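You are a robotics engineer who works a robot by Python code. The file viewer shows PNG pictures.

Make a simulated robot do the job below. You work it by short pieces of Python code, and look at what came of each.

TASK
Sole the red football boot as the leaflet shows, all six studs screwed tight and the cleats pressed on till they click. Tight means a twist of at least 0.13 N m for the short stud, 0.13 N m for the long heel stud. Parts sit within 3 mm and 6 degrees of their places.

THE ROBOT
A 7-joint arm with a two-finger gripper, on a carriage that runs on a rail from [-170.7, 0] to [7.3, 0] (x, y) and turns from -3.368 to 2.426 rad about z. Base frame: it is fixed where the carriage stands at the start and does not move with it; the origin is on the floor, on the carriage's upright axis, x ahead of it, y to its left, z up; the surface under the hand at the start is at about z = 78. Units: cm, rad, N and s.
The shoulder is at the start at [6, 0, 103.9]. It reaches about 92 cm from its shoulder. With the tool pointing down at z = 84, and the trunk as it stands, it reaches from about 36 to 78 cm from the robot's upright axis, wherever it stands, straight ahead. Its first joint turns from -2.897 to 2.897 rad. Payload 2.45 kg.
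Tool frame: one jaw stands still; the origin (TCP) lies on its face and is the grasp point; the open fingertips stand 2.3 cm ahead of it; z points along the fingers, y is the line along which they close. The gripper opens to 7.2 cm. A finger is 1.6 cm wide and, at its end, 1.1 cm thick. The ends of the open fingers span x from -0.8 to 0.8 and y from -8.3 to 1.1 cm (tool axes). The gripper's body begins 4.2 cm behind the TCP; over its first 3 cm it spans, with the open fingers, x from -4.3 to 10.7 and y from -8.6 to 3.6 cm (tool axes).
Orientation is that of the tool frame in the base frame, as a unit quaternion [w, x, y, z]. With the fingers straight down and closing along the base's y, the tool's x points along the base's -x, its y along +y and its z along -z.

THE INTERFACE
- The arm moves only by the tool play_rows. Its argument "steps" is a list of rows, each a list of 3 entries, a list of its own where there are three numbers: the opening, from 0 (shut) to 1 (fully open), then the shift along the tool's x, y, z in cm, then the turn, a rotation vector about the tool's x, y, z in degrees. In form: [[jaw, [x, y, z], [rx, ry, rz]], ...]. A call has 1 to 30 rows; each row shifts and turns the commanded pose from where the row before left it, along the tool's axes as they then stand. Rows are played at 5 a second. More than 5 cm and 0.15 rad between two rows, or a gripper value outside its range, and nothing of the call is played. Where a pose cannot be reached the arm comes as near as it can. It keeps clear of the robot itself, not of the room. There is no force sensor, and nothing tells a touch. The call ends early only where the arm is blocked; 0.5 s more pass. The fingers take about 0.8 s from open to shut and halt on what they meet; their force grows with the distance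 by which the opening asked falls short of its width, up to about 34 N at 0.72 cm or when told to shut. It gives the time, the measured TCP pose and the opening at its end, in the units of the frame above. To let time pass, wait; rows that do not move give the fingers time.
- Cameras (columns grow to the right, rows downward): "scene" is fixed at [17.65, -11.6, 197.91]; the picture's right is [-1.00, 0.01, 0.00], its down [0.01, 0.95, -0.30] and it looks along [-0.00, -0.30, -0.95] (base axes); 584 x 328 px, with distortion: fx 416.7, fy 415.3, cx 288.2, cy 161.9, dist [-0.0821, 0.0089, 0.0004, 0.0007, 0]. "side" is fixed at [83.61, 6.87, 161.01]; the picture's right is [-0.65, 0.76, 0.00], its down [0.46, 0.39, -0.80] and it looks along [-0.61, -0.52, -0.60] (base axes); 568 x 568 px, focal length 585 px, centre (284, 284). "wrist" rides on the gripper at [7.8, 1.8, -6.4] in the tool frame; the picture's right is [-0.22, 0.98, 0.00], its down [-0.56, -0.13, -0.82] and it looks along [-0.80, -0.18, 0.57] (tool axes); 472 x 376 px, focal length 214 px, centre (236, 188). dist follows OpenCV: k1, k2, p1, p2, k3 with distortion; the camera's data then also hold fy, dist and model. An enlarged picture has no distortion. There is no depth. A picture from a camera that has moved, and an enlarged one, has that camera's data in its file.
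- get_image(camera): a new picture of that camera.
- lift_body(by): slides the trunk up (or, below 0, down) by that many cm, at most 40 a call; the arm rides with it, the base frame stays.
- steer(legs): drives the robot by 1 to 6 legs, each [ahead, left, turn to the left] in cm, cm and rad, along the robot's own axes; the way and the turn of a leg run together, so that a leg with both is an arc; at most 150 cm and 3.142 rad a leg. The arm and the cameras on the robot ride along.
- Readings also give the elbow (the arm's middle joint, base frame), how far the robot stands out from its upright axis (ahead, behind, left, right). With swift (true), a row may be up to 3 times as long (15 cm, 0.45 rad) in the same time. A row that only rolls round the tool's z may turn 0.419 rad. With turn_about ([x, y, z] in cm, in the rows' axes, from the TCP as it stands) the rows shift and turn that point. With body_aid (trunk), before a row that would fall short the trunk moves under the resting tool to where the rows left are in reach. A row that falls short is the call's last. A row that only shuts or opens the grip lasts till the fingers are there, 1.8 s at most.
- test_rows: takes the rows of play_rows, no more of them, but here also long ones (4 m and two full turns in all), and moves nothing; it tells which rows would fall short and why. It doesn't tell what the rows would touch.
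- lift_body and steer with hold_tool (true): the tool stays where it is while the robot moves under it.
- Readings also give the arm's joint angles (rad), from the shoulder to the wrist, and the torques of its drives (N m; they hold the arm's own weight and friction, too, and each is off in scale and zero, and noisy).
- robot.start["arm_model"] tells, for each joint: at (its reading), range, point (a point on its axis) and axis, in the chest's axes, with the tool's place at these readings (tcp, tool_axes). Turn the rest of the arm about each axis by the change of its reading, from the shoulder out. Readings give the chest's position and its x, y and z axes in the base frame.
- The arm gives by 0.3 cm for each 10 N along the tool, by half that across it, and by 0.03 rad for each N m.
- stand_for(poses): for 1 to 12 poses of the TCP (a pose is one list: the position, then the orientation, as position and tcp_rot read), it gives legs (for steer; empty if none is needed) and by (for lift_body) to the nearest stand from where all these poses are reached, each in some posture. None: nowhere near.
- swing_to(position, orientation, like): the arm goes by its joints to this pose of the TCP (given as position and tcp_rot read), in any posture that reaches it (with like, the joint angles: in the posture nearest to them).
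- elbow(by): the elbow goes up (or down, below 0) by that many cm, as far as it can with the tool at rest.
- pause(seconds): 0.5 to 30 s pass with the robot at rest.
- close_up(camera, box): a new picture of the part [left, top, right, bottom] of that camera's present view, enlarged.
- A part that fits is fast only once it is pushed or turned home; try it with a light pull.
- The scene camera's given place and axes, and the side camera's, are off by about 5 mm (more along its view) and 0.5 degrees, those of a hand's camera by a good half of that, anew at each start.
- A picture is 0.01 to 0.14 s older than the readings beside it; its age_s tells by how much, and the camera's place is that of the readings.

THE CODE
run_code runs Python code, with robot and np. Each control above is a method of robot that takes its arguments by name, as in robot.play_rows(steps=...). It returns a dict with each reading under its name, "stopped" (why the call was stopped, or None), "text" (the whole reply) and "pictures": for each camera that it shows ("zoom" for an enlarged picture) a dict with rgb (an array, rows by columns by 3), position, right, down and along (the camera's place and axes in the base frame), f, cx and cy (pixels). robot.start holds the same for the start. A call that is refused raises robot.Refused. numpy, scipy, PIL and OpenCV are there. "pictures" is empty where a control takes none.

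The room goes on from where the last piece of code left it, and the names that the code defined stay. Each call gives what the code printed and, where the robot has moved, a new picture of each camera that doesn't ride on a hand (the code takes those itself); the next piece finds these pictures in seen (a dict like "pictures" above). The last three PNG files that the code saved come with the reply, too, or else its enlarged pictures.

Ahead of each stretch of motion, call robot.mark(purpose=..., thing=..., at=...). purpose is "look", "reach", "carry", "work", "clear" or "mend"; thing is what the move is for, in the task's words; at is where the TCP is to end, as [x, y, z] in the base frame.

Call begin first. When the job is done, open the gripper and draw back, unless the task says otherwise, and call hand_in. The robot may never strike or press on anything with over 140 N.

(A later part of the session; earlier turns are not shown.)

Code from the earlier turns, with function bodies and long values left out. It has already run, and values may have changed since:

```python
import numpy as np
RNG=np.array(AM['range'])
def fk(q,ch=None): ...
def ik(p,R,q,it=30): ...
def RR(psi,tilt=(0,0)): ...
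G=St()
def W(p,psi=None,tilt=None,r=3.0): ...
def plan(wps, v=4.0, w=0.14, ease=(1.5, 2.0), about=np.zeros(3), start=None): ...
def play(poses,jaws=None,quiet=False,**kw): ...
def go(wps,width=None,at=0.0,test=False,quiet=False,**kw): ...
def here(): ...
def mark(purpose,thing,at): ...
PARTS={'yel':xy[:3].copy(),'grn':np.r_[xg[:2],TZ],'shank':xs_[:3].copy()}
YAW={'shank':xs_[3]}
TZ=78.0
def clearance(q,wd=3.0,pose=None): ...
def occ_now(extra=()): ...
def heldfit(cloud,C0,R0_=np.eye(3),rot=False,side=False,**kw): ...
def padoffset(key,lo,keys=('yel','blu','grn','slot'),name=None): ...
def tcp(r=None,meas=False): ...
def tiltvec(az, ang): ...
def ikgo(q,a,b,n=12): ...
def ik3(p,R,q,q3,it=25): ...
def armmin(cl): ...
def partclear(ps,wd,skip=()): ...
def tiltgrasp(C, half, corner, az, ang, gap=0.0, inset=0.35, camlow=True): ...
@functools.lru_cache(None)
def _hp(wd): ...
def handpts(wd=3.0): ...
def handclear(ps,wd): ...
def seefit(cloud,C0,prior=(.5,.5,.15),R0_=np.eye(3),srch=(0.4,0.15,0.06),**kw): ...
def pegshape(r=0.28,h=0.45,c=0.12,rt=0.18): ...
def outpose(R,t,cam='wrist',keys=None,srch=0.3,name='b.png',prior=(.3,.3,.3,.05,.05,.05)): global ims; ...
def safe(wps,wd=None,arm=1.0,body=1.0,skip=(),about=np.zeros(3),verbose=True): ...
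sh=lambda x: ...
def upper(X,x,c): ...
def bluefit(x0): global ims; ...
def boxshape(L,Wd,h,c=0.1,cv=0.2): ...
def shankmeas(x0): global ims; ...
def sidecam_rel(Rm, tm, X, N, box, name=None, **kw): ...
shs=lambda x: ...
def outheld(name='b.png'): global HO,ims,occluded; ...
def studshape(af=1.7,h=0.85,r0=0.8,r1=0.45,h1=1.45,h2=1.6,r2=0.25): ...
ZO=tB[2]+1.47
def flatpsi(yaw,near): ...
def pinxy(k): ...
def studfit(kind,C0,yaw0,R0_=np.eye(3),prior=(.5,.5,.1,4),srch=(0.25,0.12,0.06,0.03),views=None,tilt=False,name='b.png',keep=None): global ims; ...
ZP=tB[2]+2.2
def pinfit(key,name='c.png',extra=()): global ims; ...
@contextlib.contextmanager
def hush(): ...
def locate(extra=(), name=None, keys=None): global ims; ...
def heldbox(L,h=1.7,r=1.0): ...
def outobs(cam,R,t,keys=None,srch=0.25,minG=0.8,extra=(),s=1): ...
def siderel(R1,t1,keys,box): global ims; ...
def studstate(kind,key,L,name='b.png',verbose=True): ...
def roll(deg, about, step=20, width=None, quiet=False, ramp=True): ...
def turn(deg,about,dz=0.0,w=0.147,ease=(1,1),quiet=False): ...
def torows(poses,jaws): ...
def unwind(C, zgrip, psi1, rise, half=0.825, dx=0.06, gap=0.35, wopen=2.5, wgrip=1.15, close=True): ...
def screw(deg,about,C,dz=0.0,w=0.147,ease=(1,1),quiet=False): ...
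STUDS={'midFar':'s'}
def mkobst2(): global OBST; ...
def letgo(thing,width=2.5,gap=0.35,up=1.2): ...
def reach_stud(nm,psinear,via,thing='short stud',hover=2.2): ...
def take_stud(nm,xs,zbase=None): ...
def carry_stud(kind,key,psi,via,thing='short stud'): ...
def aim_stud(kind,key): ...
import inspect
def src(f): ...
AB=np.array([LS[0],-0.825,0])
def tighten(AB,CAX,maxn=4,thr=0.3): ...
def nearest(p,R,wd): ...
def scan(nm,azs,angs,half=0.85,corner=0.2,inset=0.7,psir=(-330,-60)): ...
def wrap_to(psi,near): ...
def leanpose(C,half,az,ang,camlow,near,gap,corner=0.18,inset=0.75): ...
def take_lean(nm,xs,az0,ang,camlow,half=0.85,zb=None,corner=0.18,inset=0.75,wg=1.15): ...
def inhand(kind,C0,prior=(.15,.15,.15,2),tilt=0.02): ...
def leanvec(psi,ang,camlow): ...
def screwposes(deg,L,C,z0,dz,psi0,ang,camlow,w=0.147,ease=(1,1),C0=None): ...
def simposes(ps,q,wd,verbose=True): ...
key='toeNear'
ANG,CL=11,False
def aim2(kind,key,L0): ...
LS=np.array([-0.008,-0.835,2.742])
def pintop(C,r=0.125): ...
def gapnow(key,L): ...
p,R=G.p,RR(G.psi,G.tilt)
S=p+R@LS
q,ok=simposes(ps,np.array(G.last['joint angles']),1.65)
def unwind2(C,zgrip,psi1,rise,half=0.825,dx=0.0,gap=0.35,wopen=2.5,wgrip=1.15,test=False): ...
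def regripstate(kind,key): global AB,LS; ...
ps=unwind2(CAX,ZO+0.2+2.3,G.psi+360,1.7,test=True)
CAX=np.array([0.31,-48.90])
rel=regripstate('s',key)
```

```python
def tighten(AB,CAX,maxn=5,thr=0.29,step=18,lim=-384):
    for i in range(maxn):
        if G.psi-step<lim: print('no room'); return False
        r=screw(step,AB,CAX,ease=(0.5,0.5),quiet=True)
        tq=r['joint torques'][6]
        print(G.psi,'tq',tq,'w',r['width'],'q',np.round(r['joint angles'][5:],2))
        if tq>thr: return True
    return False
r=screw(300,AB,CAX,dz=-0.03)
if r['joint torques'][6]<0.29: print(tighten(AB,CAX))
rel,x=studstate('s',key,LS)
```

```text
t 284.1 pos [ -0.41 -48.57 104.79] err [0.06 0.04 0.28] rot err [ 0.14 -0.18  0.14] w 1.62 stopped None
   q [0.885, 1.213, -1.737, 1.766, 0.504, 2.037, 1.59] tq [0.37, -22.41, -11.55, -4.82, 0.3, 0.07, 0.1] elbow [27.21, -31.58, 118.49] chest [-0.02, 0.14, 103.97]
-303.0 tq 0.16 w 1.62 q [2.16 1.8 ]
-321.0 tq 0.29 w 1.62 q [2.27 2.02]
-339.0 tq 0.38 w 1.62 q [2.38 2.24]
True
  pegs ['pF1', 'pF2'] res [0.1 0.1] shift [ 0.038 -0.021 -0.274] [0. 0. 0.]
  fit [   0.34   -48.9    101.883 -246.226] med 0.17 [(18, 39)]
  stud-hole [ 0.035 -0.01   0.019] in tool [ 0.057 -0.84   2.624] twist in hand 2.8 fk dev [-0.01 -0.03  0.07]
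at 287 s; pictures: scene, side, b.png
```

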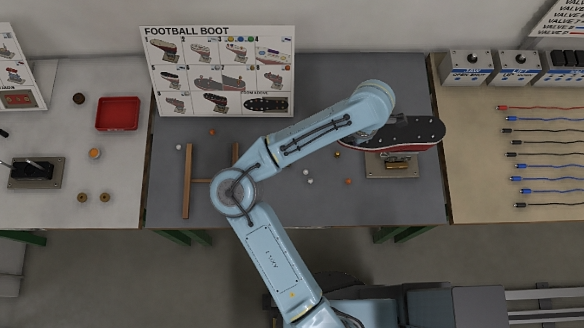

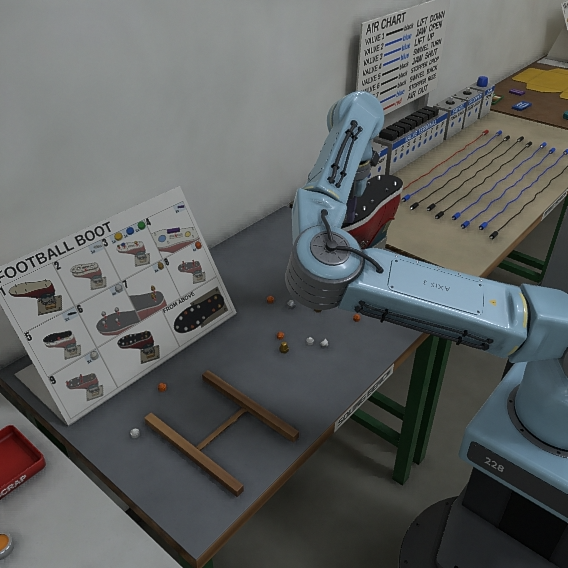

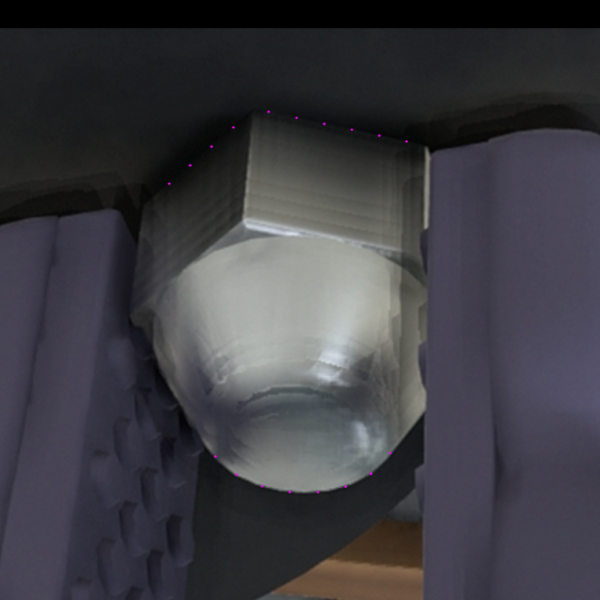

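```python
letgo('short stud',up=1.8)
STUDS[key]='s'; mkobst2()
def scan(nm,azs,angs,half=0.85,corner=0.18,inset=0.75,psir=(-330,-60),cls=(True,False),wd=2.5):
    C=PARTS[nm]*[1,1,0]+[0,0,TZ]
    for az in azs:
        for camlow in cls:
            for ang in angs:
                pg,psi,tl=tiltgrasp(C,half,corner,az,ang,gap=0.3,inset=inset,camlow=camlow)
                psi=psi-360*np.floor((psi-psir[0])/360)
                pre=pg-RR(psi,tl)[:,2]*2.2
                wps=[W([pre[0]*0.5+9,pre[1]*0.5-28,106],G.psi+0.5*(psi-G.psi),tl*0.5,r=6),W(pre,psi,tl),W(pg)]
                fine=plan(wps,v=3,w=0.15,ease=(0,0)); q=np.array(G.last['joint angles'])
                for p,ps_,t in fine: q=ik(p,RR(ps_,t),q)
                c=clearance(q,wd); lim=np.minimum(q-RNG[:,0],RNG[:,1]-q).min()
                print(round(az),camlow,ang,round(psi),{k:round(float(v),1) for k,v in c.items() if v<5},round(lim,2),np.round(np.linalg.norm(fk(q)[0]-pg),2),end=''); partclear([(pg,psi,tl)],wd,[nm])
print(PARTS['s2'],YAW['s2'],G.psi)
scan('s2',(1.5,-58.5),(8,12,16,20))
```

```text
[  4.55 -58.33  78.  ] 31.5 -339.0
2 True 8 -178 {'fore': 1.1, 'wrist': 0.1, 'flange': 1.9} 0.62 0.0   parts {'g1': 2.4, 'o1': 1.6}
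2 True 12 -178 {'fore': 2.1, 'wrist': 1.1, 'flange': 2.7} 0.59 0.0   parts {'g1': 2.5, 'o1': 1.6}
2 True 16 -178 {'fore': 3.1, 'wrist': 2.1, 'flange': 3.6} 0.56 0.0   parts {'g1': 2.5, 'o1': 1.6}
2 True 20 -178 {'fore': 4.1, 'wrist': 3.2, 'flange': 4.5, 'body': 4.6} 0.53 0.0   parts {'g1': 2.6, 'o1': 1.6}
2 False 8 2 {'fore': -1.5, 'wrist': -1.5, 'flange': 0.2, 'body': 0.4} 1.0 0.0   parts {'g1': 2.6, 'o1': 1.4}
2 False 12 2 {'fore': -0.1, 'wrist': -0.4, 'flange': 1.1, 'body': 0.4} 1.0 0.0   parts {'g1': 2.6, 'o1': 1.4}
2 False 16 2 {'fore': 1.3, 'wrist': 0.8, 'flange': 2.1, 'body': 0.5} 1.0 0.0   parts {'g1': 2.7, 'o1': 1.4}
2 False 20 2 {'fore': 2.6, 'wrist': 2.0, 'flange': 3.2, 'body': 0.9} 1.01 0.0   parts {'g1': 2.7, 'o1': 1.4}
-58 True 8 -238 {'fore': 0.7, 'wrist': 0.5, 'flange': 2.1, 'body': 4.6} 0.47 0.0   parts {}
-58 True 12 -238 {'fore': 1.9, 'wrist': 1.9, 'flange': 3.3, 'body': 4.9} 0.47 0.0   parts {}
-58 True 16 -238 {'fore': 2.9, 'wrist': 3.4, 'flange': 4.4} 0.48 0.0   parts {}
-58 True 20 -238 {'fore': 3.7, 'wrist': 4.9, 'body': 4.6} 0.48 0.0   parts {'o1': 2.8}
-58 False 8 -58 {'fore': -0.1, 'wrist': 0.5, 'flange': 2.1, 'body': 4.0} 0.96 0.0   parts {}
-58 False 12 -58 {'fore': 0.8, 'wrist': 2.0, 'flange': 3.3, 'body': 3.8} 0.94 0.0   parts {}
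-58 False 16 -58 {'fore': 1.6, 'wrist': 3.5, 'flange': 4.5, 'body': 3.7} 0.91 0.0   parts {}
-58 False 20 -58 {'fore': 2.3, 'body': 3.6} 0.89 0.0   parts {'o1': 2.8}
at 288 s; pictures: scene, side
```

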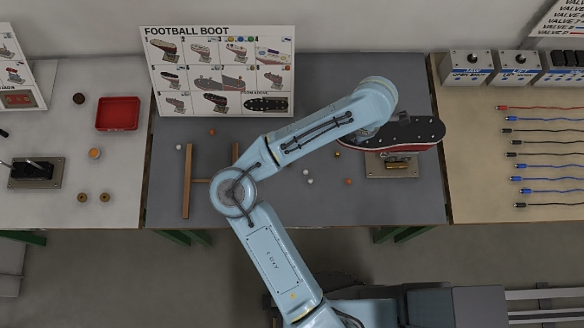

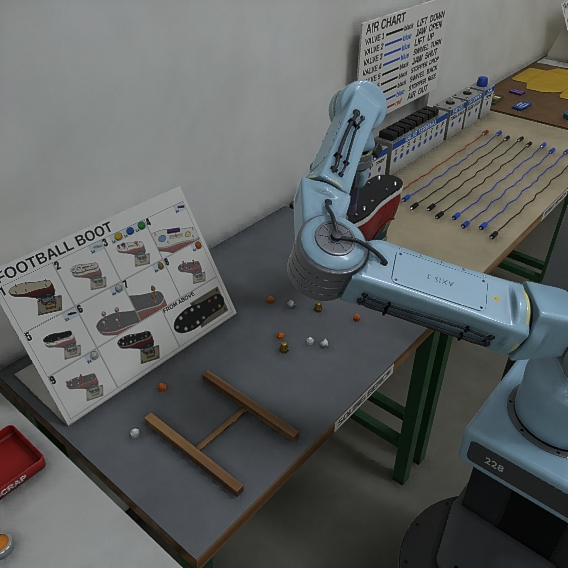

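```python
nm='s2'; C=PARTS[nm]*[1,1,0]+[0,0,TZ]; ANG,CL=13,True; key='midNear'
pg,psi,tl=leanpose(C,0.85,YAW[nm]-90,ANG,CL,-240,0.3); pre=pg+[0.3,-0.3,2.2]
wps=[W(G.p+[1,-0.3,2.0],G.psi+5,r=2),W([11,-58,108],G.psi+0.6*(psi-G.psi),tl*0.4,r=5),W(pre+[5.0,-1.5,14],psi,tl,r=6),W(pre,psi,tl)]
print(len(plan(wps,v=3.6,w=0.147))); q=safe(wps+[W(pg)],2.5,skip=[nm])
L0=RR(psi,tl).T@(C-pg)+[0,0.3,0]; print(L0)
for p1 in (20,35):
    t1=leanvec(p1,ANG,CL); ph=np.r_[pinxy(key),ZP+1.4]-RR(p1,t1)@L0
    w2=[W(pg+[0.3,-0.3,3],r=1.5),W(pg+[5.5,-2,16],r=4),W([11,-58,107],psi+40,r=5),W(ph+[0.5,-0.5,2.5],p1-25,t1,r=2),W(ph,p1,t1)]
    q2,ok=simposes(plan(w2,v=2,w=0.1,start=(pg,psi,tl)),q,1.65)
    simposes(screwposes(370,L0,pinxy(key),ZO,0,p1,ANG,CL),q2,1.65)
```

```text
18
  n 34 {'fore': (2.1, 33), 'wrist': (2.3, 33), 'flange': (3.5, 32), 'body': (3.4, 29), 'fing': (1.6, 0)} q [ 1.01  1.55 -1.37  1.29  0.74  1.75  1.36] lim [1.85 0.51 0.64 0.81 2.13 0.49 0.78]
   parts {}
[ 0.09  -0.85   2.644]
  n 56 {'fore': (2.2, 0), 'wrist': (2.4, 0), 'flange': (3.4, 1), 'body': (3.3, 3), 'fing': (1.5, 55)} q [ 1.81  0.49 -0.13  1.63 -0.15  1.41 -2.79] lim [1.05 0.52 1.16 0.93 2.14 0.85 0.21] err 0.0 dq 0.1
  n 45 {'body': (4.5, 27), 'fing': (0.0, 5)} q [ 1.13  1.28 -1.77  1.69  0.25  2.55  2.21] lim [1.06 0.78 0.8  0.66 2.55 0.32 0.28] err 0.0 dq 0.16
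  n 58 {'fore': (2.2, 0), 'wrist': (2.4, 0), 'flange': (3.4, 1), 'body': (3.3, 3), 'fing': (1.5, 57)} q [ 1.85  0.51 -0.06  1.59 -0.25  1.46 -3.  ] lim [ 1.01  0.52  1.16  0.97  2.14  0.85 -0.  ] err 0.0 dq 0.1
  n 45 {'body': (4.5, 29), 'fing': (0.0, 3)} q [ 1.13  1.23 -1.71  1.65  0.26  2.43  2.08] lim [1.02 0.83 0.86 0.66 2.56 0.43 0.07] err 0.0 dq 0.16
at 288 s; pictures: none, as the robot has not moved
```

```python
mark('reach','short stud',pg); go(wps,width=2.5,v=3.4,w=0.147,ease=(1.5,3))
xs=studfit('s',C,YAW[nm]); print(xs[:3]-C)
```

```text
t 292.6 pos [  4.2  -59.72  83.04] err [ 0.07 -0.06  0.24] rot err [-0.07 -0.06  0.05] w 2.52 stopped None
   q [1.014, 1.508, -1.367, 1.281, 0.688, 1.77, 1.363] tq [0.54, -27.61, -9.63, -2.48, -0.23, -0.03, 0.09] elbow [24.03, -36.16, 105.72] chest [0.11, 0.0, 104.19]
  fit [  4.402 -58.268  77.731  31.321] med 0.13 [(41, 42)]
[-0.148  0.062 -0.269]
at 293 s; pictures: scene, side, b.png
```

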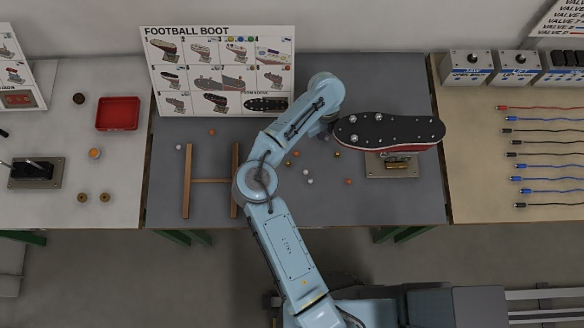

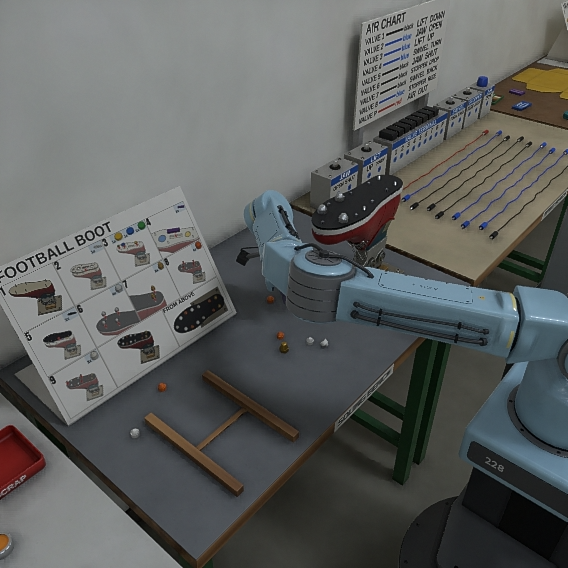

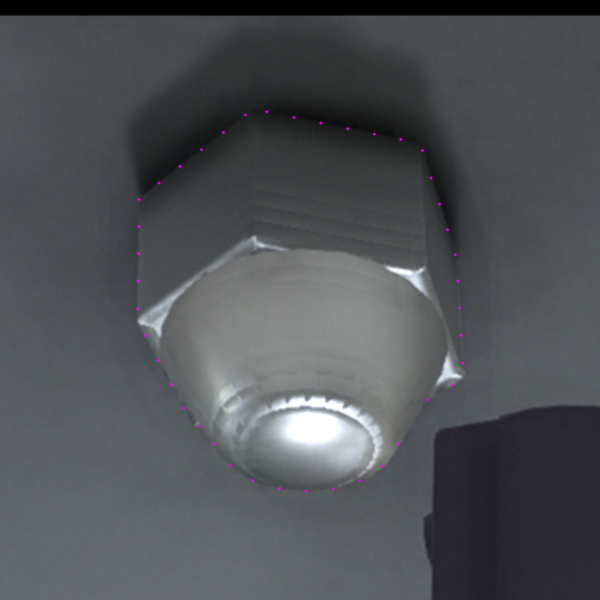

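```python
Cs=take_lean('s2',xs,-58.5,ANG,CL,zb=77.75,corner=0.13)
LS,xs=inhand('s',Cs)
```

```text
t 294.7 pos [  3.78 -59.28  80.61] err [-0.07 -0.08  0.31] rot err [-0.21 -0.23 -0.13] w 1.65 stopped None
   q [1.012, 1.546, -1.368, 1.297, 0.737, 1.751, 1.363] tq [0.77, -27.32, -9.8, -1.79, -0.23, -0.05, 0.07] elbow [24.26, -36.48, 104.01] chest [-0.02, 0.16, 103.68]
  fit [   4.35   -58.337   77.68  -149.399    0.003    0.004] med 0.15 [(19, 40)]
in tool [ 0.112 -0.863  2.659] -0.7 [0.173 0.256]
at 295 s; pictures: scene, side, b.png
```

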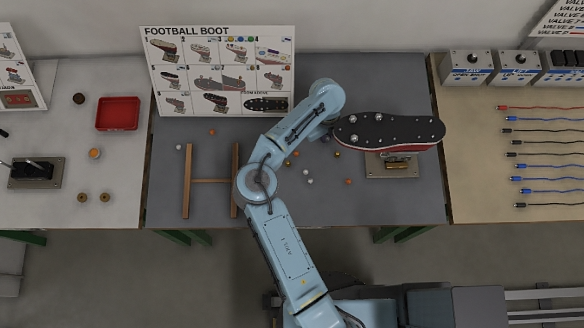

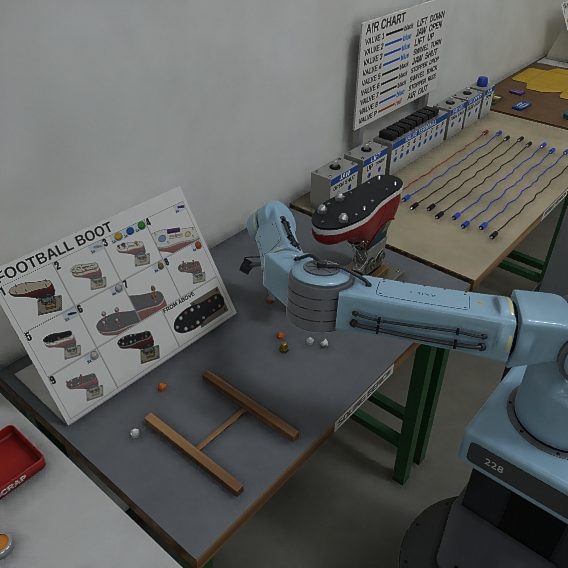

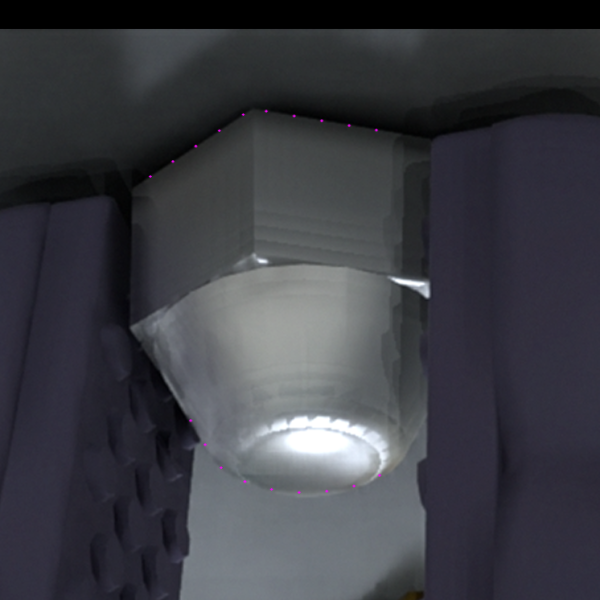

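```python
LS=np.array([0.15,-0.84,2.61])
p1=22; t1=leanvec(p1,ANG,CL); ph=np.r_[pinxy(key),ZP+1.3]-RR(p1,t1)@LS; pg=G.p.copy()
w2=[W(pg+[0.3,-0.3,3],r=1.5),W(pg+[5.5,-2,16],r=4),W([11,-58,107.5],G.psi+40,r=5),W(ph+[0.5,-0.5,2.8],p1-25,t1,r=2),W(ph,p1,t1)]
q=safe(w2); simposes(screwposes(370,LS,pinxy(key),ZO,0,p1,ANG,CL),q,1.65)
mark('carry','short stud',ph-[0,0,2.1]); go(w2,v=3.8,w=0.147,ease=(2,3))
L1,xs,xp2,xp=aim2('s',key,LS); print(pintop(xp2))
```

```text
n 69 {'fore': (2.2, 0), 'wrist': (2.4, 0), 'flange': (3.4, 2), 'body': (3.3, 3), 'fing': (1.4, 68)} q [ 1.82  0.49 -0.12  1.63 -0.16  1.41 -2.82] lim [1.05 0.53 1.16 0.94 2.15 0.85 0.19]
   parts {}
  n 45 {'body': (4.5, 27), 'fing': (0.0, 2)} q [ 1.13  1.27 -1.76  1.69  0.26  2.53  2.2 ] lim [1.05 0.79 0.8  0.66 2.55 0.33 0.26] err 0.0 dq 0.16
t 303.0 pos [ -7.07 -47.8  106.94] err [-0.15 -0.03  0.19] rot err [-0.06 -0.   -0.07] w 1.65 stopped None
   q [1.829, 0.487, -0.096, 1.623, -0.173, 1.414, -2.805] tq [0.85, -21.2, -0.27, -8.8, 0.17, -0.03, 0.05] elbow [-0.08, -21.21, 137.97] chest [0.04, 0.01, 103.91]
  fit [ -6.217 -48.392 104.177 111.339   0.001  -0.001] med 0.07 [(19, 40)]
in tool [ 0.165 -0.838  2.598] -0.7 [ 0.069 -0.062]
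  pegs ['pM1', 'pM2'] res [0.4 0.3] shift [-0.018  0.066 -0.35 ] [-0.1  -0.    0.22]
  fit [ -6.023 -48.296 102.868] med 0.36 [(7, 70)]
pin by pegs [ -6.238 -48.315 102.503] direct [ -6.023 -48.296 102.868] stud-pin [ 0.021 -0.076  1.674] [-0.194 -0.095  1.309]
(array([ -6.194, -48.315, 102.503]), np.float64(0.1508568731571198), 0.07990464102653884, 48)
at 303 s; pictures: scene, side, b.png, c.png
```

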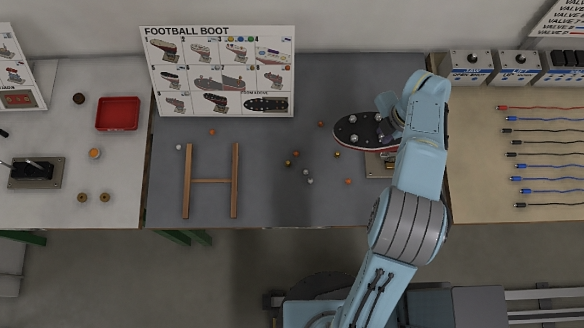

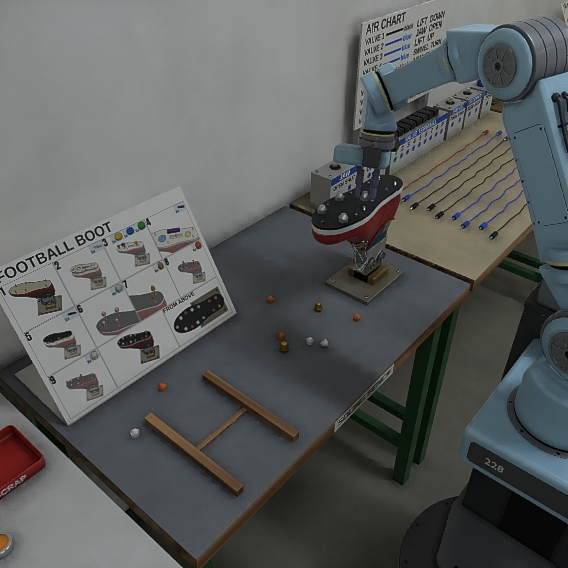

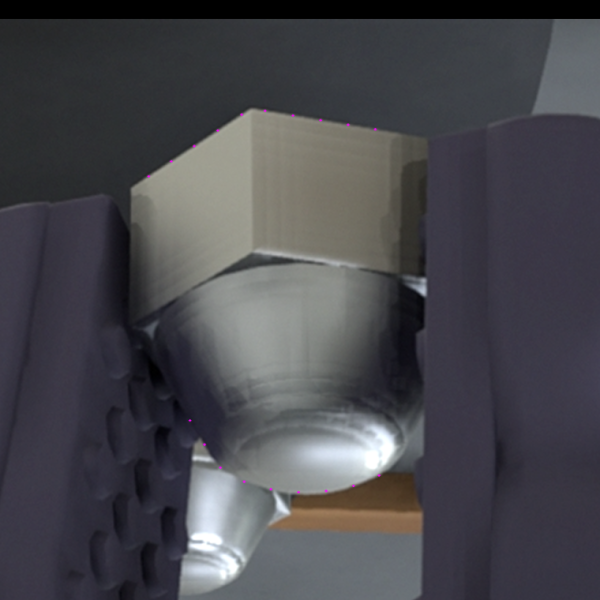

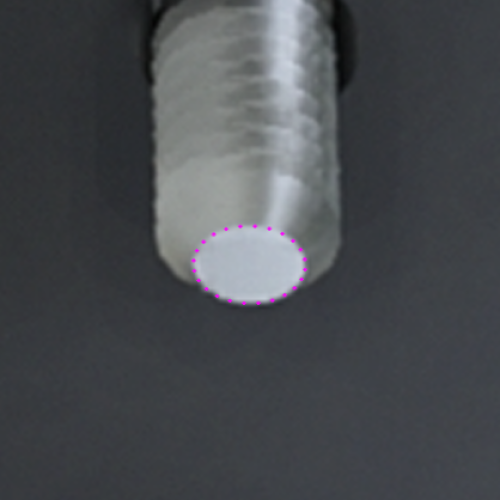

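```python
LS=L1.copy(); LS[1]=-0.835
CAX=np.array([-6.21,-48.335]); S=G.p+RR(G.psi,G.tilt)@LS
d=np.r_[CAX-S[:2],0]; p0=G.p.copy(); print(d)
wps=[W(p0+d+[0,0,-1.1],r=0.3),W(p0+d+[0,0,-2.2])]
safe(wps,verbose=False); go(wps,v=0.7)
rel,x=studstate('s',key,LS)
```

```text
[0.008 0.049 0.   ]
t 304.3 pos [ -6.93 -47.8  104.87] err [-0.01 -0.08  0.32] rot err [-0.27 -0.03 -0.22] w 1.65 stopped None
   q [1.831, 0.506, -0.094, 1.662, -0.14, 1.342, -2.793] tq [0.6, -19.99, -0.1, -7.51, 0.04, 0.56, 0.02] elbow [-0.21, -21.87, 137.69] chest [0.02, -0.01, 103.92]
Traceback (most recent call last):
  File "code120", line 6, in <module>
    rel,x=studstate('s',key,LS)
          ~~~~~~~~~^^^^^^^^^^^^
  File "code79", line 4, in studstate
    p,R=tcp(); R1,t1=locate(heldbox(L,2.2))
                     ~~~~~~^^^^^^^^^^^^^^^^
  File "code77", line 17, in locate
    R1,t1=pnp([(c,X-cen,uv,s) for c,X,uv,s in ob.values()],RO_,TO_+RO_@cen,prior=np.array([.15,.15,.15,.003,.003,.003]),verbose=False); t1=t1-R1@cen
                                                                   ~~~^~~~
ValueError: matmul: Input operand 1 does not have enough dimensions (has 0, gufunc core with signature (n?,k),(k,m?)->(n?,m?) requires 1)
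at 304 s; pictures: scene, side, 722_zoom.png, 723_zoom.png, 724_zoom.png
```

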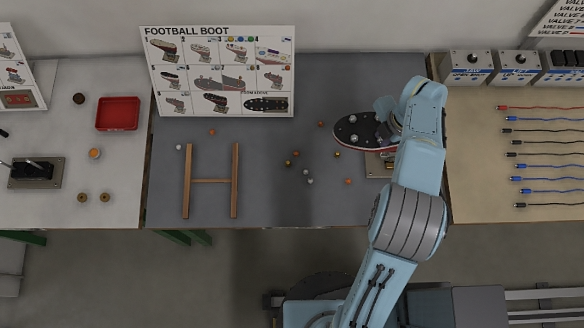

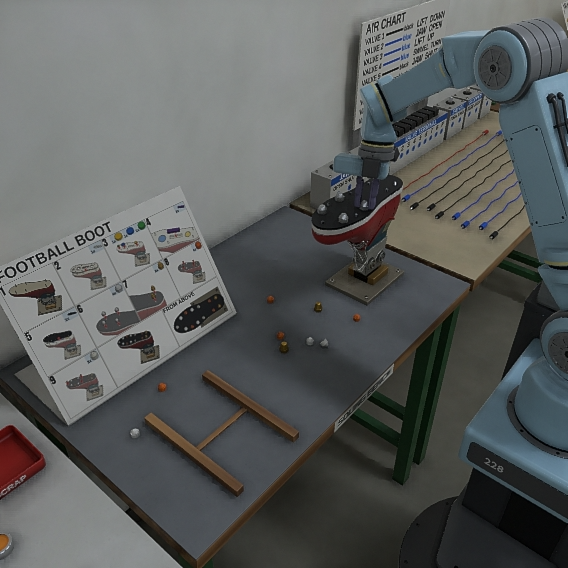

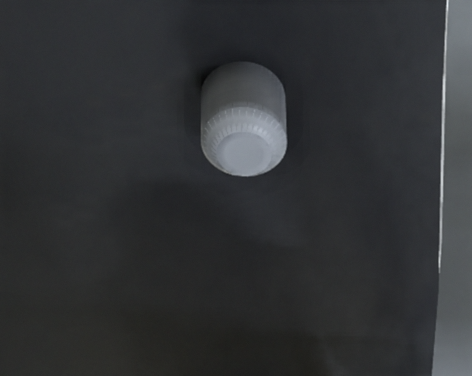

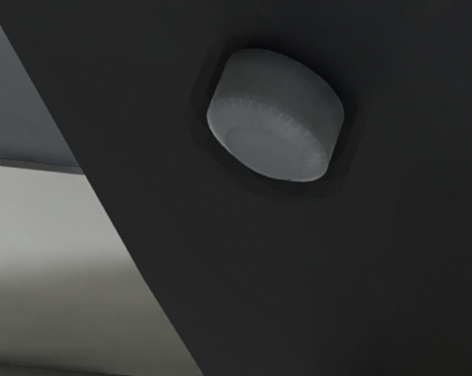

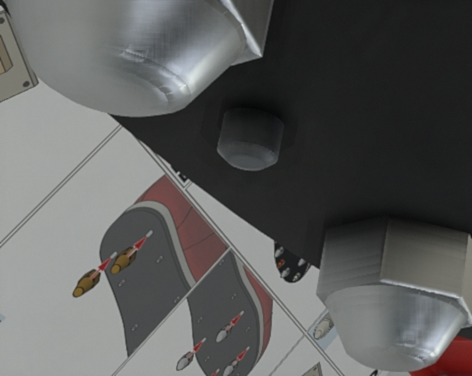

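```python
s_=inspect.getsource(locate).replace("ob=outobs('wrist',RO_,TO_,","ob=outobs('wrist',RO_,TO_-dev,").replace("keep=ims; ims=[]","keep=ims; ims=[]; dev=tcp(meas=True)[0]-G.p+[0,0,0.05]"); exec(s_)
rel,x=studstate('s',key,LS)
```

```text
pegs ['pM1', 'pM2', 'pF2'] res [0.1 0.  0.1] shift [-0.008  0.042 -0.403] [-0.03 -0.03  0.06]
  fit [ -6.223 -48.355 101.978 111.305] med 0.13 [(19, 40)]
  stud-hole [ 0.022 -0.01   0.244] in tool [ 0.178 -0.838  2.596] twist in hand -0.7 fk dev [ 0.03 -0.05  0.32]
at 304 s; pictures: b.png
```

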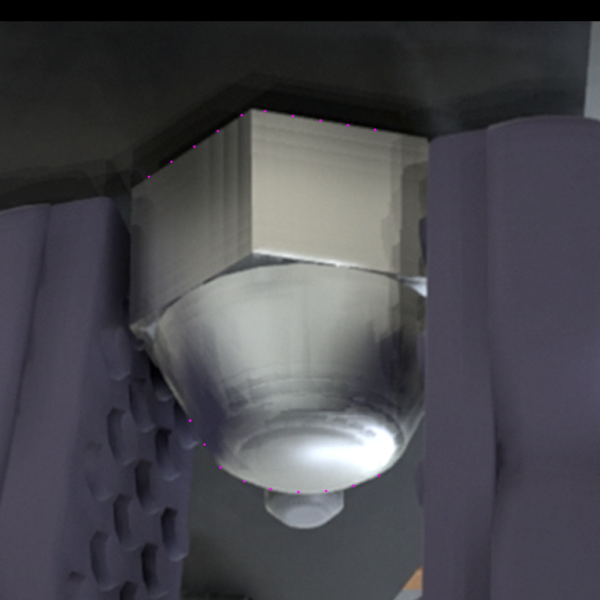

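```python
S=G.p+RR(G.psi,G.tilt)@LS
ps=screwposes(372,LS,CAX,S[2],0.06,G.psi,ANG,CL,C0=S[:2])
q,ok=simposes(ps,np.array(G.last['joint angles']),1.65); assert ok
mark('work','short stud',ps[-1][0]); r=play(ps)
rel,x=studstate('s',key,LS)
assert rel[2]<0.21
r=unwind2(CAX,ZO+0.2+2.3,G.psi+360,1.7); rel=regripstate('s',key); print(G.psi,LS)
```

```text
n 46 {'body': (4.3, 28), 'fing': (0.0, 7)} q [ 1.13  1.27 -1.76  1.7   0.27  2.52  2.23] lim [1.04 0.79 0.8  0.66 2.56 0.34 0.27] err 0.0 dq 0.15
t 314.5 pos [ -6.77 -47.68 104.77] err [ 0.   -0.09  0.16] rot err [-0.12 -0.16  0.27] w 1.65 stopped None
   q [1.129, 1.262, -1.749, 1.693, 0.278, 2.503, 2.25] tq [0.9, -21.38, -9.28, -2.95, -0.19, -0.14, 0.1] elbow [18.9, -36.3, 117.05] chest [-0.07, 0.02, 104.0]
  pegs ['pM1', 'pM2', 'pF2'] res [0.3 0.3 0.3] shift [-0.005  0.052 -0.254] [-0.1  -0.01  0.01]
  fit [  -6.213  -48.343  102.04  -259.724] med 0.09 [(19, 40)]
  stud-hole [ 0.026 -0.008  0.163] in tool [ 0.18  -0.838  2.594] twist in hand 0.3 fk dev [ 0.02 -0.11  0.1 ]
  pegs ['pM1', 'pM2', 'pF2'] res [0.1 0.  0.1] shift [-0.038  0.043 -0.211] [ 0.01 -0.    0.02]
  fit [ -6.242 -48.349 102.083 100.24 ] med 0.06 [(17, 40)]
  stud-hole [ 0.031 -0.006  0.155] in tool [ 0.033 -0.837  2.554] twist in hand 0.2 fk dev [-0.01 -0.13  0.18]
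10.0 [ 0.033 -0.837  2.554]
at 321 s; pictures: scene, side, b.png
```

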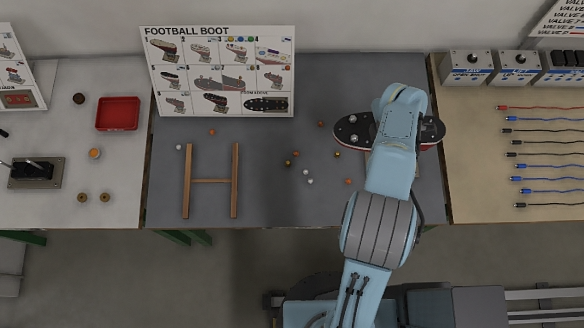

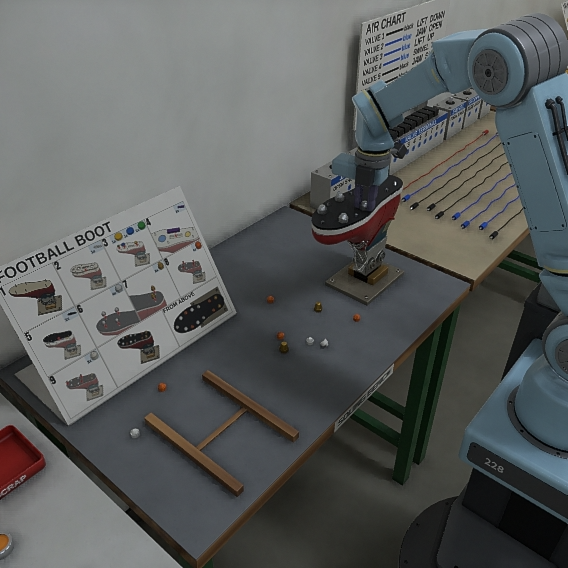

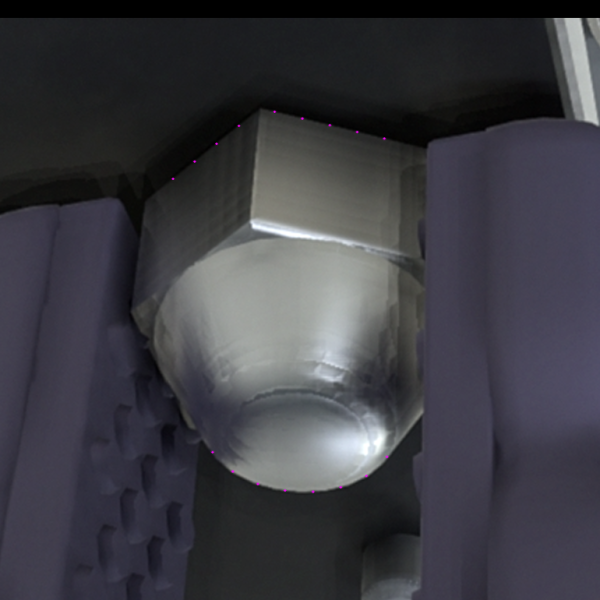

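```python
CAX=np.array([-6.225,-48.345])
r=screw(362,AB,CAX,dz=-0.08); rel,x=studstate('s',key,LS)
assert rel[2]<0.12
r=unwind2(CAX,ZO+0.1+2.3,G.psi+360,1.7); rel=regripstate('s',key); print(G.psi,LS)
assert 0.03<rel[2]<0.12 and abs(LS[0])<0.25 and LS[2]<2.85
r=screw(342,AB,CAX,dz=-0.04)
if r['joint torques'][6]<0.33: print(tighten(AB,CAX,maxn=2,thr=0.31,step=20))
rel,x=studstate('s',key,LS)
```

```text
t 330.2 pos [ -6.36 -47.61 104.64] err [-0.05 -0.09  0.08] rot err [-0.11 -0.01 -0.09] w 1.65 stopped None
   q [1.059, 1.4, -1.929, 1.765, 0.408, 2.41, 2.335] tq [1.39, -23.81, -11.76, -3.11, 0.16, 0.01, 0.14] elbow [22.7, -36.38, 111.85] chest [0.05, -0.03, 103.88]
  pegs ['pM1', 'pM2', 'pF2'] res [0.2 0.  0.3] shift [-0.032  0.038 -0.211] [ 0.02  0.04 -0.12]
  fit [  -6.224  -48.356  101.999 -261.857] med 0.05 [(17, 40)]
  stud-hole [ 0.032 -0.005  0.071] in tool [ 0.035 -0.831  2.561] twist in hand 0.1 fk dev [-0.04 -0.05  0.18]
  pegs ['pM1', 'pM2', 'pF2'] res [0.  0.1 0.1] shift [-0.058  0.028 -0.235] [-0.   -0.02 -0.02]
  fit [ -6.246 -48.37  101.963  97.906] med 0.07 [(18, 39)]
  stud-hole [ 0.044 -0.01   0.059] in tool [ 0.022 -0.841  2.577] twist in hand -0.1 fk dev [ 0.02 -0.08  0.15]
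8.0 [ 0.022 -0.841  2.577]
t 345.5 pos [ -6.49 -47.71 104.8 ] err [ 0.08 -0.12  0.3 ] rot err [0.   0.   0.24] w 1.65 stopped None
   q [1.044, 1.337, -1.861, 1.759, 0.461, 2.267, 2.136] tq [1.53, -23.48, -11.72, -3.2, 0.08, -0.4, 0.27] elbow [22.66, -35.93, 114.26] chest [0.07, -0.02, 103.9]
-354.0 tq 0.39 w 1.65 q [2.39 2.38]
True
  pegs ['pM1', 'pM2', 'pF2'] res [0.1 0.2 0.2] shift [ 0.     0.041 -0.219] [-0.03  0.01  0.01]
  fit [  -6.192  -48.354  101.902 -262.203] med 0.12 [(16, 39)]
  stud-hole [ 0.041 -0.008 -0.016] in tool [ 0.011 -0.837  2.596] twist in hand 1.8 fk dev [ 0.02 -0.14  0.24]
at 346 s; pictures: scene, side, b.png
```

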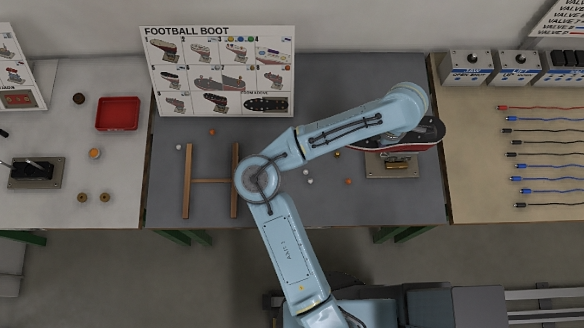

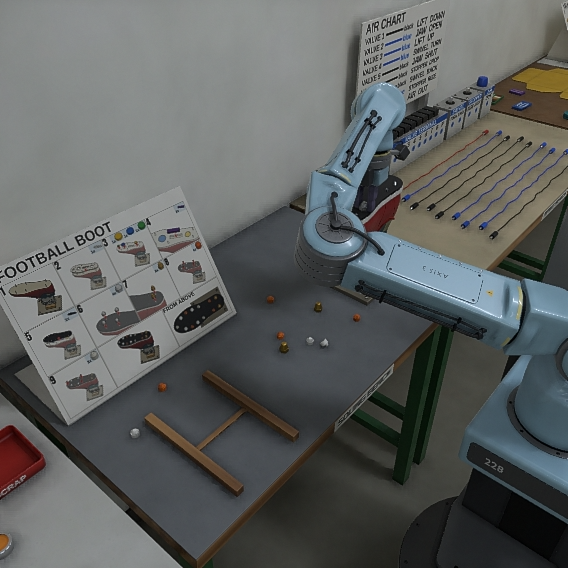

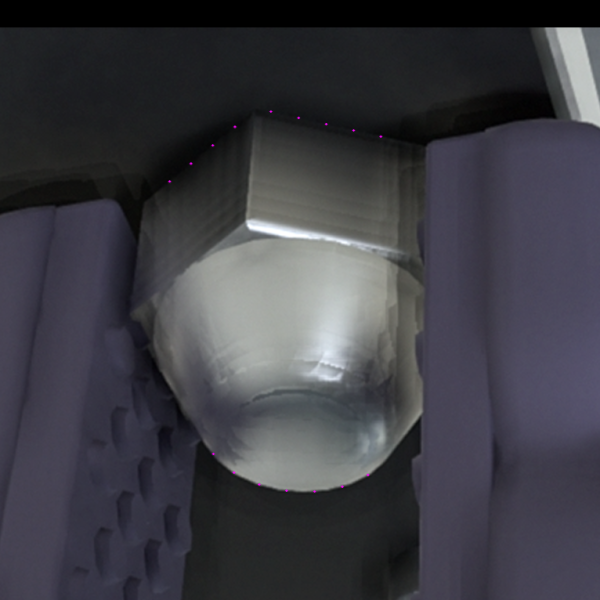

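```python
letgo('short stud',up=1.8)
STUDS[key]='s'; mkobst2()
print(PARTS['g1'],YAW['g1'],G.psi)
scan('g1',(18,-42,-102),(18,22,26,30),cls=(True,),inset=0.6)
scan('g1',(18,-42),(22,26,30),cls=(False,),inset=0.6)
```

```text
[  1.56  -53.007  78.077] -12.15458505747973 -354.0
18 True 18 -162 {'fore': -2.1, 'wrist': -2.2, 'flange': -1.6, 'body': 3.5, 'fing': 3.6} 0.64 0.0   parts {}
18 True 22 -162 {'fore': -0.8, 'wrist': -0.9, 'flange': -0.3, 'body': 4.0, 'fing': 3.6} 0.59 0.0   parts {'g2': 2.9}
18 True 26 -162 {'fore': 0.5, 'wrist': 0.4, 'flange': 0.9, 'body': 3.6, 'fing': 3.7} 0.54 0.0   parts {'g2': 2.0, 'o2': 2.4}
18 True 30 -162 {'fore': 1.7, 'wrist': 1.7, 'flange': 2.2, 'body': 2.8, 'fing': 3.7} 0.49 0.0   parts {'g2': 1.0, 'o2': 1.6}
-42 True 18 -222 {'fore': -1.1, 'wrist': -2.0, 'flange': -0.8, 'body': 2.3, 'fing': 3.0} 0.54 0.0   parts {}
-42 True 22 -222 {'fore': 0.2, 'wrist': -0.6, 'flange': 0.4, 'body': 2.6, 'fing': 3.0} 0.53 0.0   parts {}
-42 True 26 -222 {'fore': 1.4, 'wrist': 0.8, 'flange': 1.6, 'body': 3.0, 'fing': 3.1} 0.52 0.0   parts {'o1': 2.4}
-42 True 30 -222 {'fore': 2.6, 'wrist': 2.1, 'flange': 2.8, 'body': 2.8, 'fing': 3.1} 0.52 0.0   parts {'o1': 1.7}
-102 True 18 -282 {'fore': -4.2, 'wrist': -3.4, 'flange': -2.6, 'body': 0.5, 'fing': 2.5} 0.47 0.0   parts {}
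-102 True 22 -282 {'fore': -3.6, 'wrist': -2.1, 'flange': -1.6, 'body': 0.4, 'fing': 2.4} 0.5 0.0   parts {}
-102 True 26 -282 {'fore': -3.1, 'wrist': -0.8, 'flange': -1.0, 'body': 0.4, 'fing': 2.4} 0.52 0.0   parts {}
-102 True 30 -282 {'fore': -2.8, 'wrist': 0.5, 'flange': -0.2, 'body': 0.4, 'fing': 2.4} 0.54 0.0   parts {}
18 False 22 18 {'fore': -1.5, 'wrist': -2.3, 'flange': -0.9, 'body': 0.1, 'fing': 3.7} 0.7 0.0   parts {}
18 False 26 18 {'fore': -0.1, 'wrist': -0.9, 'flange': 0.4, 'body': 0.1, 'fing': 3.7} 0.69 0.0   parts {}
18 False 30 18 {'fore': 1.2, 'wrist': 0.5, 'flange': 1.6, 'body': 0.1, 'fing': 3.7} 0.68 0.0   parts {}
-42 False 22 -42 {'fore': -0.6, 'wrist': -0.7, 'flange': 0.3, 'body': 1.7, 'fing': 2.9} 1.01 0.0   parts {}
-42 False 26 -42 {'fore': 0.6, 'wrist': 0.7, 'flange': 1.6, 'body': 1.9, 'fing': 2.9} 0.98 0.0   parts {}
-42 False 30 -42 {'fore': 1.7, 'wrist': 2.1, 'flange': 2.8, 'body': 2.3, 'fing': 3.0} 0.95 0.0   parts {}
at 348 s; pictures: scene, side
```

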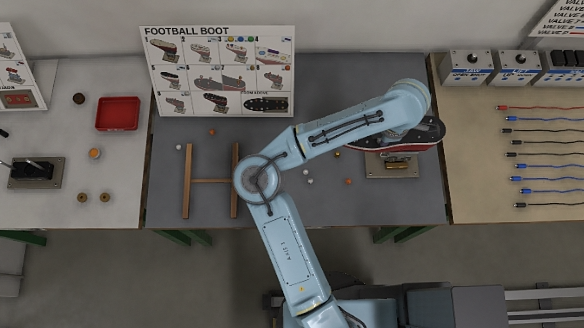

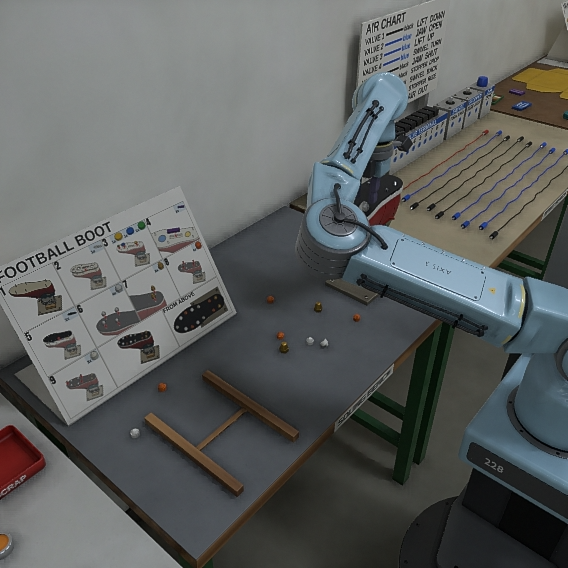

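```python
nm='g1'; C=PARTS[nm]*[1,1,0]+[0,0,TZ]; ANG,CL=29,True; key='heelFar'
pg,psi,tl=leanpose(C,0.85,YAW[nm]-30,ANG,CL,-222,0.3,corner=0.13,inset=0.35); pre=pg-RR(psi,tl)[:,2]*2.8
wps=[W(G.p+[1,-0.3,2.2],G.psi+5,r=2),W([11,-58,108.5],G.psi+0.75*(psi-G.psi),tl*0.4,r=5),W(pre+[7.0,-1.5,13],psi,tl*0.8,r=6),W(pre+[1.5,-1.0,2.5],psi,tl,r=2),W(pre,psi,tl)]
print(len(plan(wps,v=3.4,w=0.147))); q=safe(wps+[W(pg)],2.5,skip=[nm])
L0=RR(psi,tl).T@(C-pg)+[0,0.3,0]; print(L0)
for p1 in (-210,-225,-240):
    t1=leanvec(p1,ANG,CL); ph=np.r_[pinxy(key),ZP+1.3]-RR(p1,t1)@L0
    w2=[W(pg+[0.6,-0.6,2],r=1.5),W(pg+[8,-5,16],r=4),W([9,-59,109],r=5),W(ph+[3,-1,3.5],p1,t1,r=3),W(ph,p1,t1)]
    q2,ok=simposes(plan(w2,v=2,w=0.1,start=(pg,psi,tl)),q,1.65)
    simposes(screwposes(90,L0,pinxy(key),ZO,0,p1,ANG,CL),q2,1.65)
```

```text
22
  n 42 {'fore': (2.0, 41), 'wrist': (1.5, 41), 'flange': (2.3, 41), 'body': (1.7, 33), 'fing': (1.7, 0)} q [ 0.95  1.51 -1.27  1.41  0.47  1.56  1.23] lim [1.83 0.55 0.64 0.83 2.39 0.48 0.64]
   parts {'o1': 1.8}
[ 0.537 -0.85   2.583]
  n 32 {'fore': (2.3, 0), 'wrist': (1.8, 0), 'flange': (2.1, 1), 'body': (2.0, 3), 'fing': (1.4, 31)} q [ 1.33  1.06 -1.27  1.22  0.03  1.6   0.82] lim [1.54 0.56 1.25 0.94 2.4  0.64 1.76] err 0.0 dq 0.05
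  n 12 {'flange': (5.8, 0), 'body': (4.3, 0), 'fing': (0.1, 10)} q [ 1.73  1.19 -1.17  0.75 -0.53  2.96  1.4 ] lim [ 1.14  0.85  1.27  0.7   2.33 -0.1   1.6 ] err 0.0 dq 0.14
  n 32 {'fore': (2.3, 0), 'wrist': (1.8, 0), 'flange': (2.1, 1), 'body': (2.0, 3), 'fing': (1.4, 31)} q [ 1.4   1.11 -1.29  1.08 -0.06  1.86  0.93] lim [1.46 0.56 1.25 0.94 2.4  0.62 1.76] err 0.0 dq 0.05
  n 12 {'body': (4.3, 0), 'fing': (0.1, 11)} q [ 1.73  1.18 -1.2   0.81 -0.53  3.08  1.5 ] lim [ 1.13  0.85  1.27  0.7   2.32 -0.22  1.5 ] err 0.0 dq 0.14
  n 32 {'fore': (2.3, 0), 'wrist': (1.8, 0), 'flange': (2.1, 1), 'body': (2.0, 3), 'fing': (1.4, 31)} q [ 1.48  1.15 -1.3   0.95 -0.15  2.13  1.03] lim [1.38 0.56 1.25 0.86 2.4  0.6  1.76] err 0.0 dq 0.05
  n 12 {'body': (4.3, 0), 'fing': (0.0, 4)} q [ 1.71  1.18 -1.27  0.91 -0.51  3.19  1.58] lim [ 1.13  0.85  1.26  0.7   2.32 -0.33  1.42] err 0.0 dq 0.14
at 348 s; pictures: none, as the robot has not moved
```

```python
for p1,dg in ((-205,50),(-210,45)):
    t1=leanvec(p1,ANG,CL); ph=np.r_[pinxy(key),ZP+1.3]-RR(p1,t1)@L0
    w2=[W(pg+[0.6,-0.6,2],r=1.5),W(pg+[8,-5,16],r=4),W([9,-59,109],r=5),W(ph+[3,-1,3.5],p1,t1,r=3),W(ph,p1,t1)]
    q2,ok=simposes(plan(w2,v=2,w=0.1,start=(pg,psi,tl)),q,1.65)
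    q3,ok=simposes(screwposes(dg,L0,pinxy(key),ZO,0,p1,ANG,CL),q2,1.65)
LV=np.array([0,-0.825,2.6])
for k_ in ('heelFar','heelNear'):
  for s0 in (-20,5,25):
    q4,_=simposes(screwposes(-1e-3+1e-2,LV,pinxy(k_),ZO,0,-255,0,CL)*2,q3,1.65,False)
    q4,_=simposes([(np.r_[pinxy(k_),ZO+5],a,np.zeros(2)) for a in np.linspace(-255,s0,15)],q4,1.65,False)
    print(k_,s0,np.round(q4,2)); simposes(screwposes(370,LV,pinxy(k_),ZO,0,s0,0,CL),q4,1.65)
```

```text
n 32 {'fore': (2.3, 0), 'wrist': (1.8, 0), 'flange': (2.1, 1), 'body': (2.0, 3), 'fing': (1.4, 31)} q [ 1.3   1.04 -1.26  1.26  0.05  1.52  0.78] lim [1.56 0.56 1.25 0.94 2.4  0.64 1.76] err 0.0 dq 0.06
  n 7 {'flange': (5.7, 0), 'body': (4.3, 0), 'fing': (0.1, 5)} q [ 1.55  1.2  -1.29  0.88 -0.2   2.33  1.14] lim [1.31 0.86 1.27 0.84 2.66 0.54 1.86] err 0.0 dq 0.14
  n 32 {'fore': (2.3, 0), 'wrist': (1.8, 0), 'flange': (2.1, 1), 'body': (2.0, 3), 'fing': (1.4, 31)} q [ 1.33  1.06 -1.27  1.22  0.03  1.6   0.82] lim [1.54 0.56 1.25 0.94 2.4  0.64 1.76] err 0.0 dq 0.05
  n 7 {'flange': (5.8, 0), 'body': (4.3, 0), 'fing': (0.1, 5)} q [ 1.55  1.2  -1.29  0.88 -0.2   2.33  1.14] lim [1.31 0.86 1.27 0.84 2.66 0.54 1.86] err 0.0 dq 0.13
heelFar -20 [ 1.89  0.67 -0.22  1.29 -0.26  1.42 -2.17]
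  n 45 {'elbow': (4.2, 44), 'fore': (5.0, 44), 'fing': (0.1, 43)} q [ 1.42  1.43 -1.92  1.37  0.49  2.52  2.98] lim [0.99 0.63 0.65 1.19 2.32 0.35 0.02] err 0.0 dq 0.13
heelFar 5 [ 1.95  0.66 -0.11  1.29 -0.33  1.41 -2.56]
  n 45 {'fing': (0.1, 44)} q [ 1.41  1.36 -1.82  1.37  0.53  2.36  2.66] lim [0.92 0.7  0.74 1.19 2.32 0.5  0.34] err 0.0 dq 0.13
heelFar 25 [ 2.    0.66 -0.03  1.29 -0.39  1.41 -2.87]
  n 45 {'fing': (0.1, 43)} q [ 1.4   1.31 -1.74  1.36  0.54  2.24  2.41] lim [0.86 0.75 0.82 1.19 2.32 0.62 0.22] err 0.0 dq 0.13
heelNear -20 [ 1.9   0.57 -0.24  1.47 -0.23  1.32 -2.18]
  n 45 {'elbow': (5.3, 44), 'fing': (0.1, 44)} q [ 1.38  1.42 -1.91  1.54  0.45  2.47  2.87] lim [0.98 0.64 0.65 1.02 2.34 0.39 0.13] err 0.0 dq 0.13
heelNear 5 [ 1.97  0.56 -0.13  1.47 -0.29  1.31 -2.56]
  n 45 {'fing': (0.1, 44)} q [ 1.36  1.35 -1.83  1.54  0.5   2.31  2.56] lim [0.9  0.71 0.74 1.02 2.34 0.55 0.44] err 0.0 dq 0.13
heelNear 25 [ 2.02  0.56 -0.04  1.47 -0.34  1.31 -2.87]
  n 45 {'fing': (0.0, 38)} q [ 1.36  1.29 -1.75  1.53  0.52  2.19  2.31] lim [0.84 0.77 0.81 1.02 2.34 0.67 0.21] err 0.0 dq 0.13
at 348 s; pictures: none, as the robot has not moved
```

```python
mark('reach','long heel stud',pg); go(wps,width=2.5,v=3.2,w=0.147,ease=(1.5,3))
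xs=studfit('g',C,YAW[nm]); print(xs[:3]-C, tcp(meas=True)[0]-G.p)
```

```text
t 352.7 pos [  2.37 -55.26  83.15] err [-0.    0.04  0.18] rot err [-0.41 -0.06  0.  ] w 2.53 stopped None
   q [0.946, 1.466, -1.278, 1.381, 0.415, 1.606, 1.241] tq [0.42, -26.63, -9.85, -2.25, -0.51, -0.22, 0.0] elbow [26.71, -35.06, 107.12] chest [0.04, -0.02, 103.95]
  fit [  1.506 -53.044  77.768 -12.567] med 0.07 [(45, 45)]
[-0.053 -0.037 -0.232] [-0.011  0.002  0.227]
at 353 s; pictures: scene, side, b.png
```

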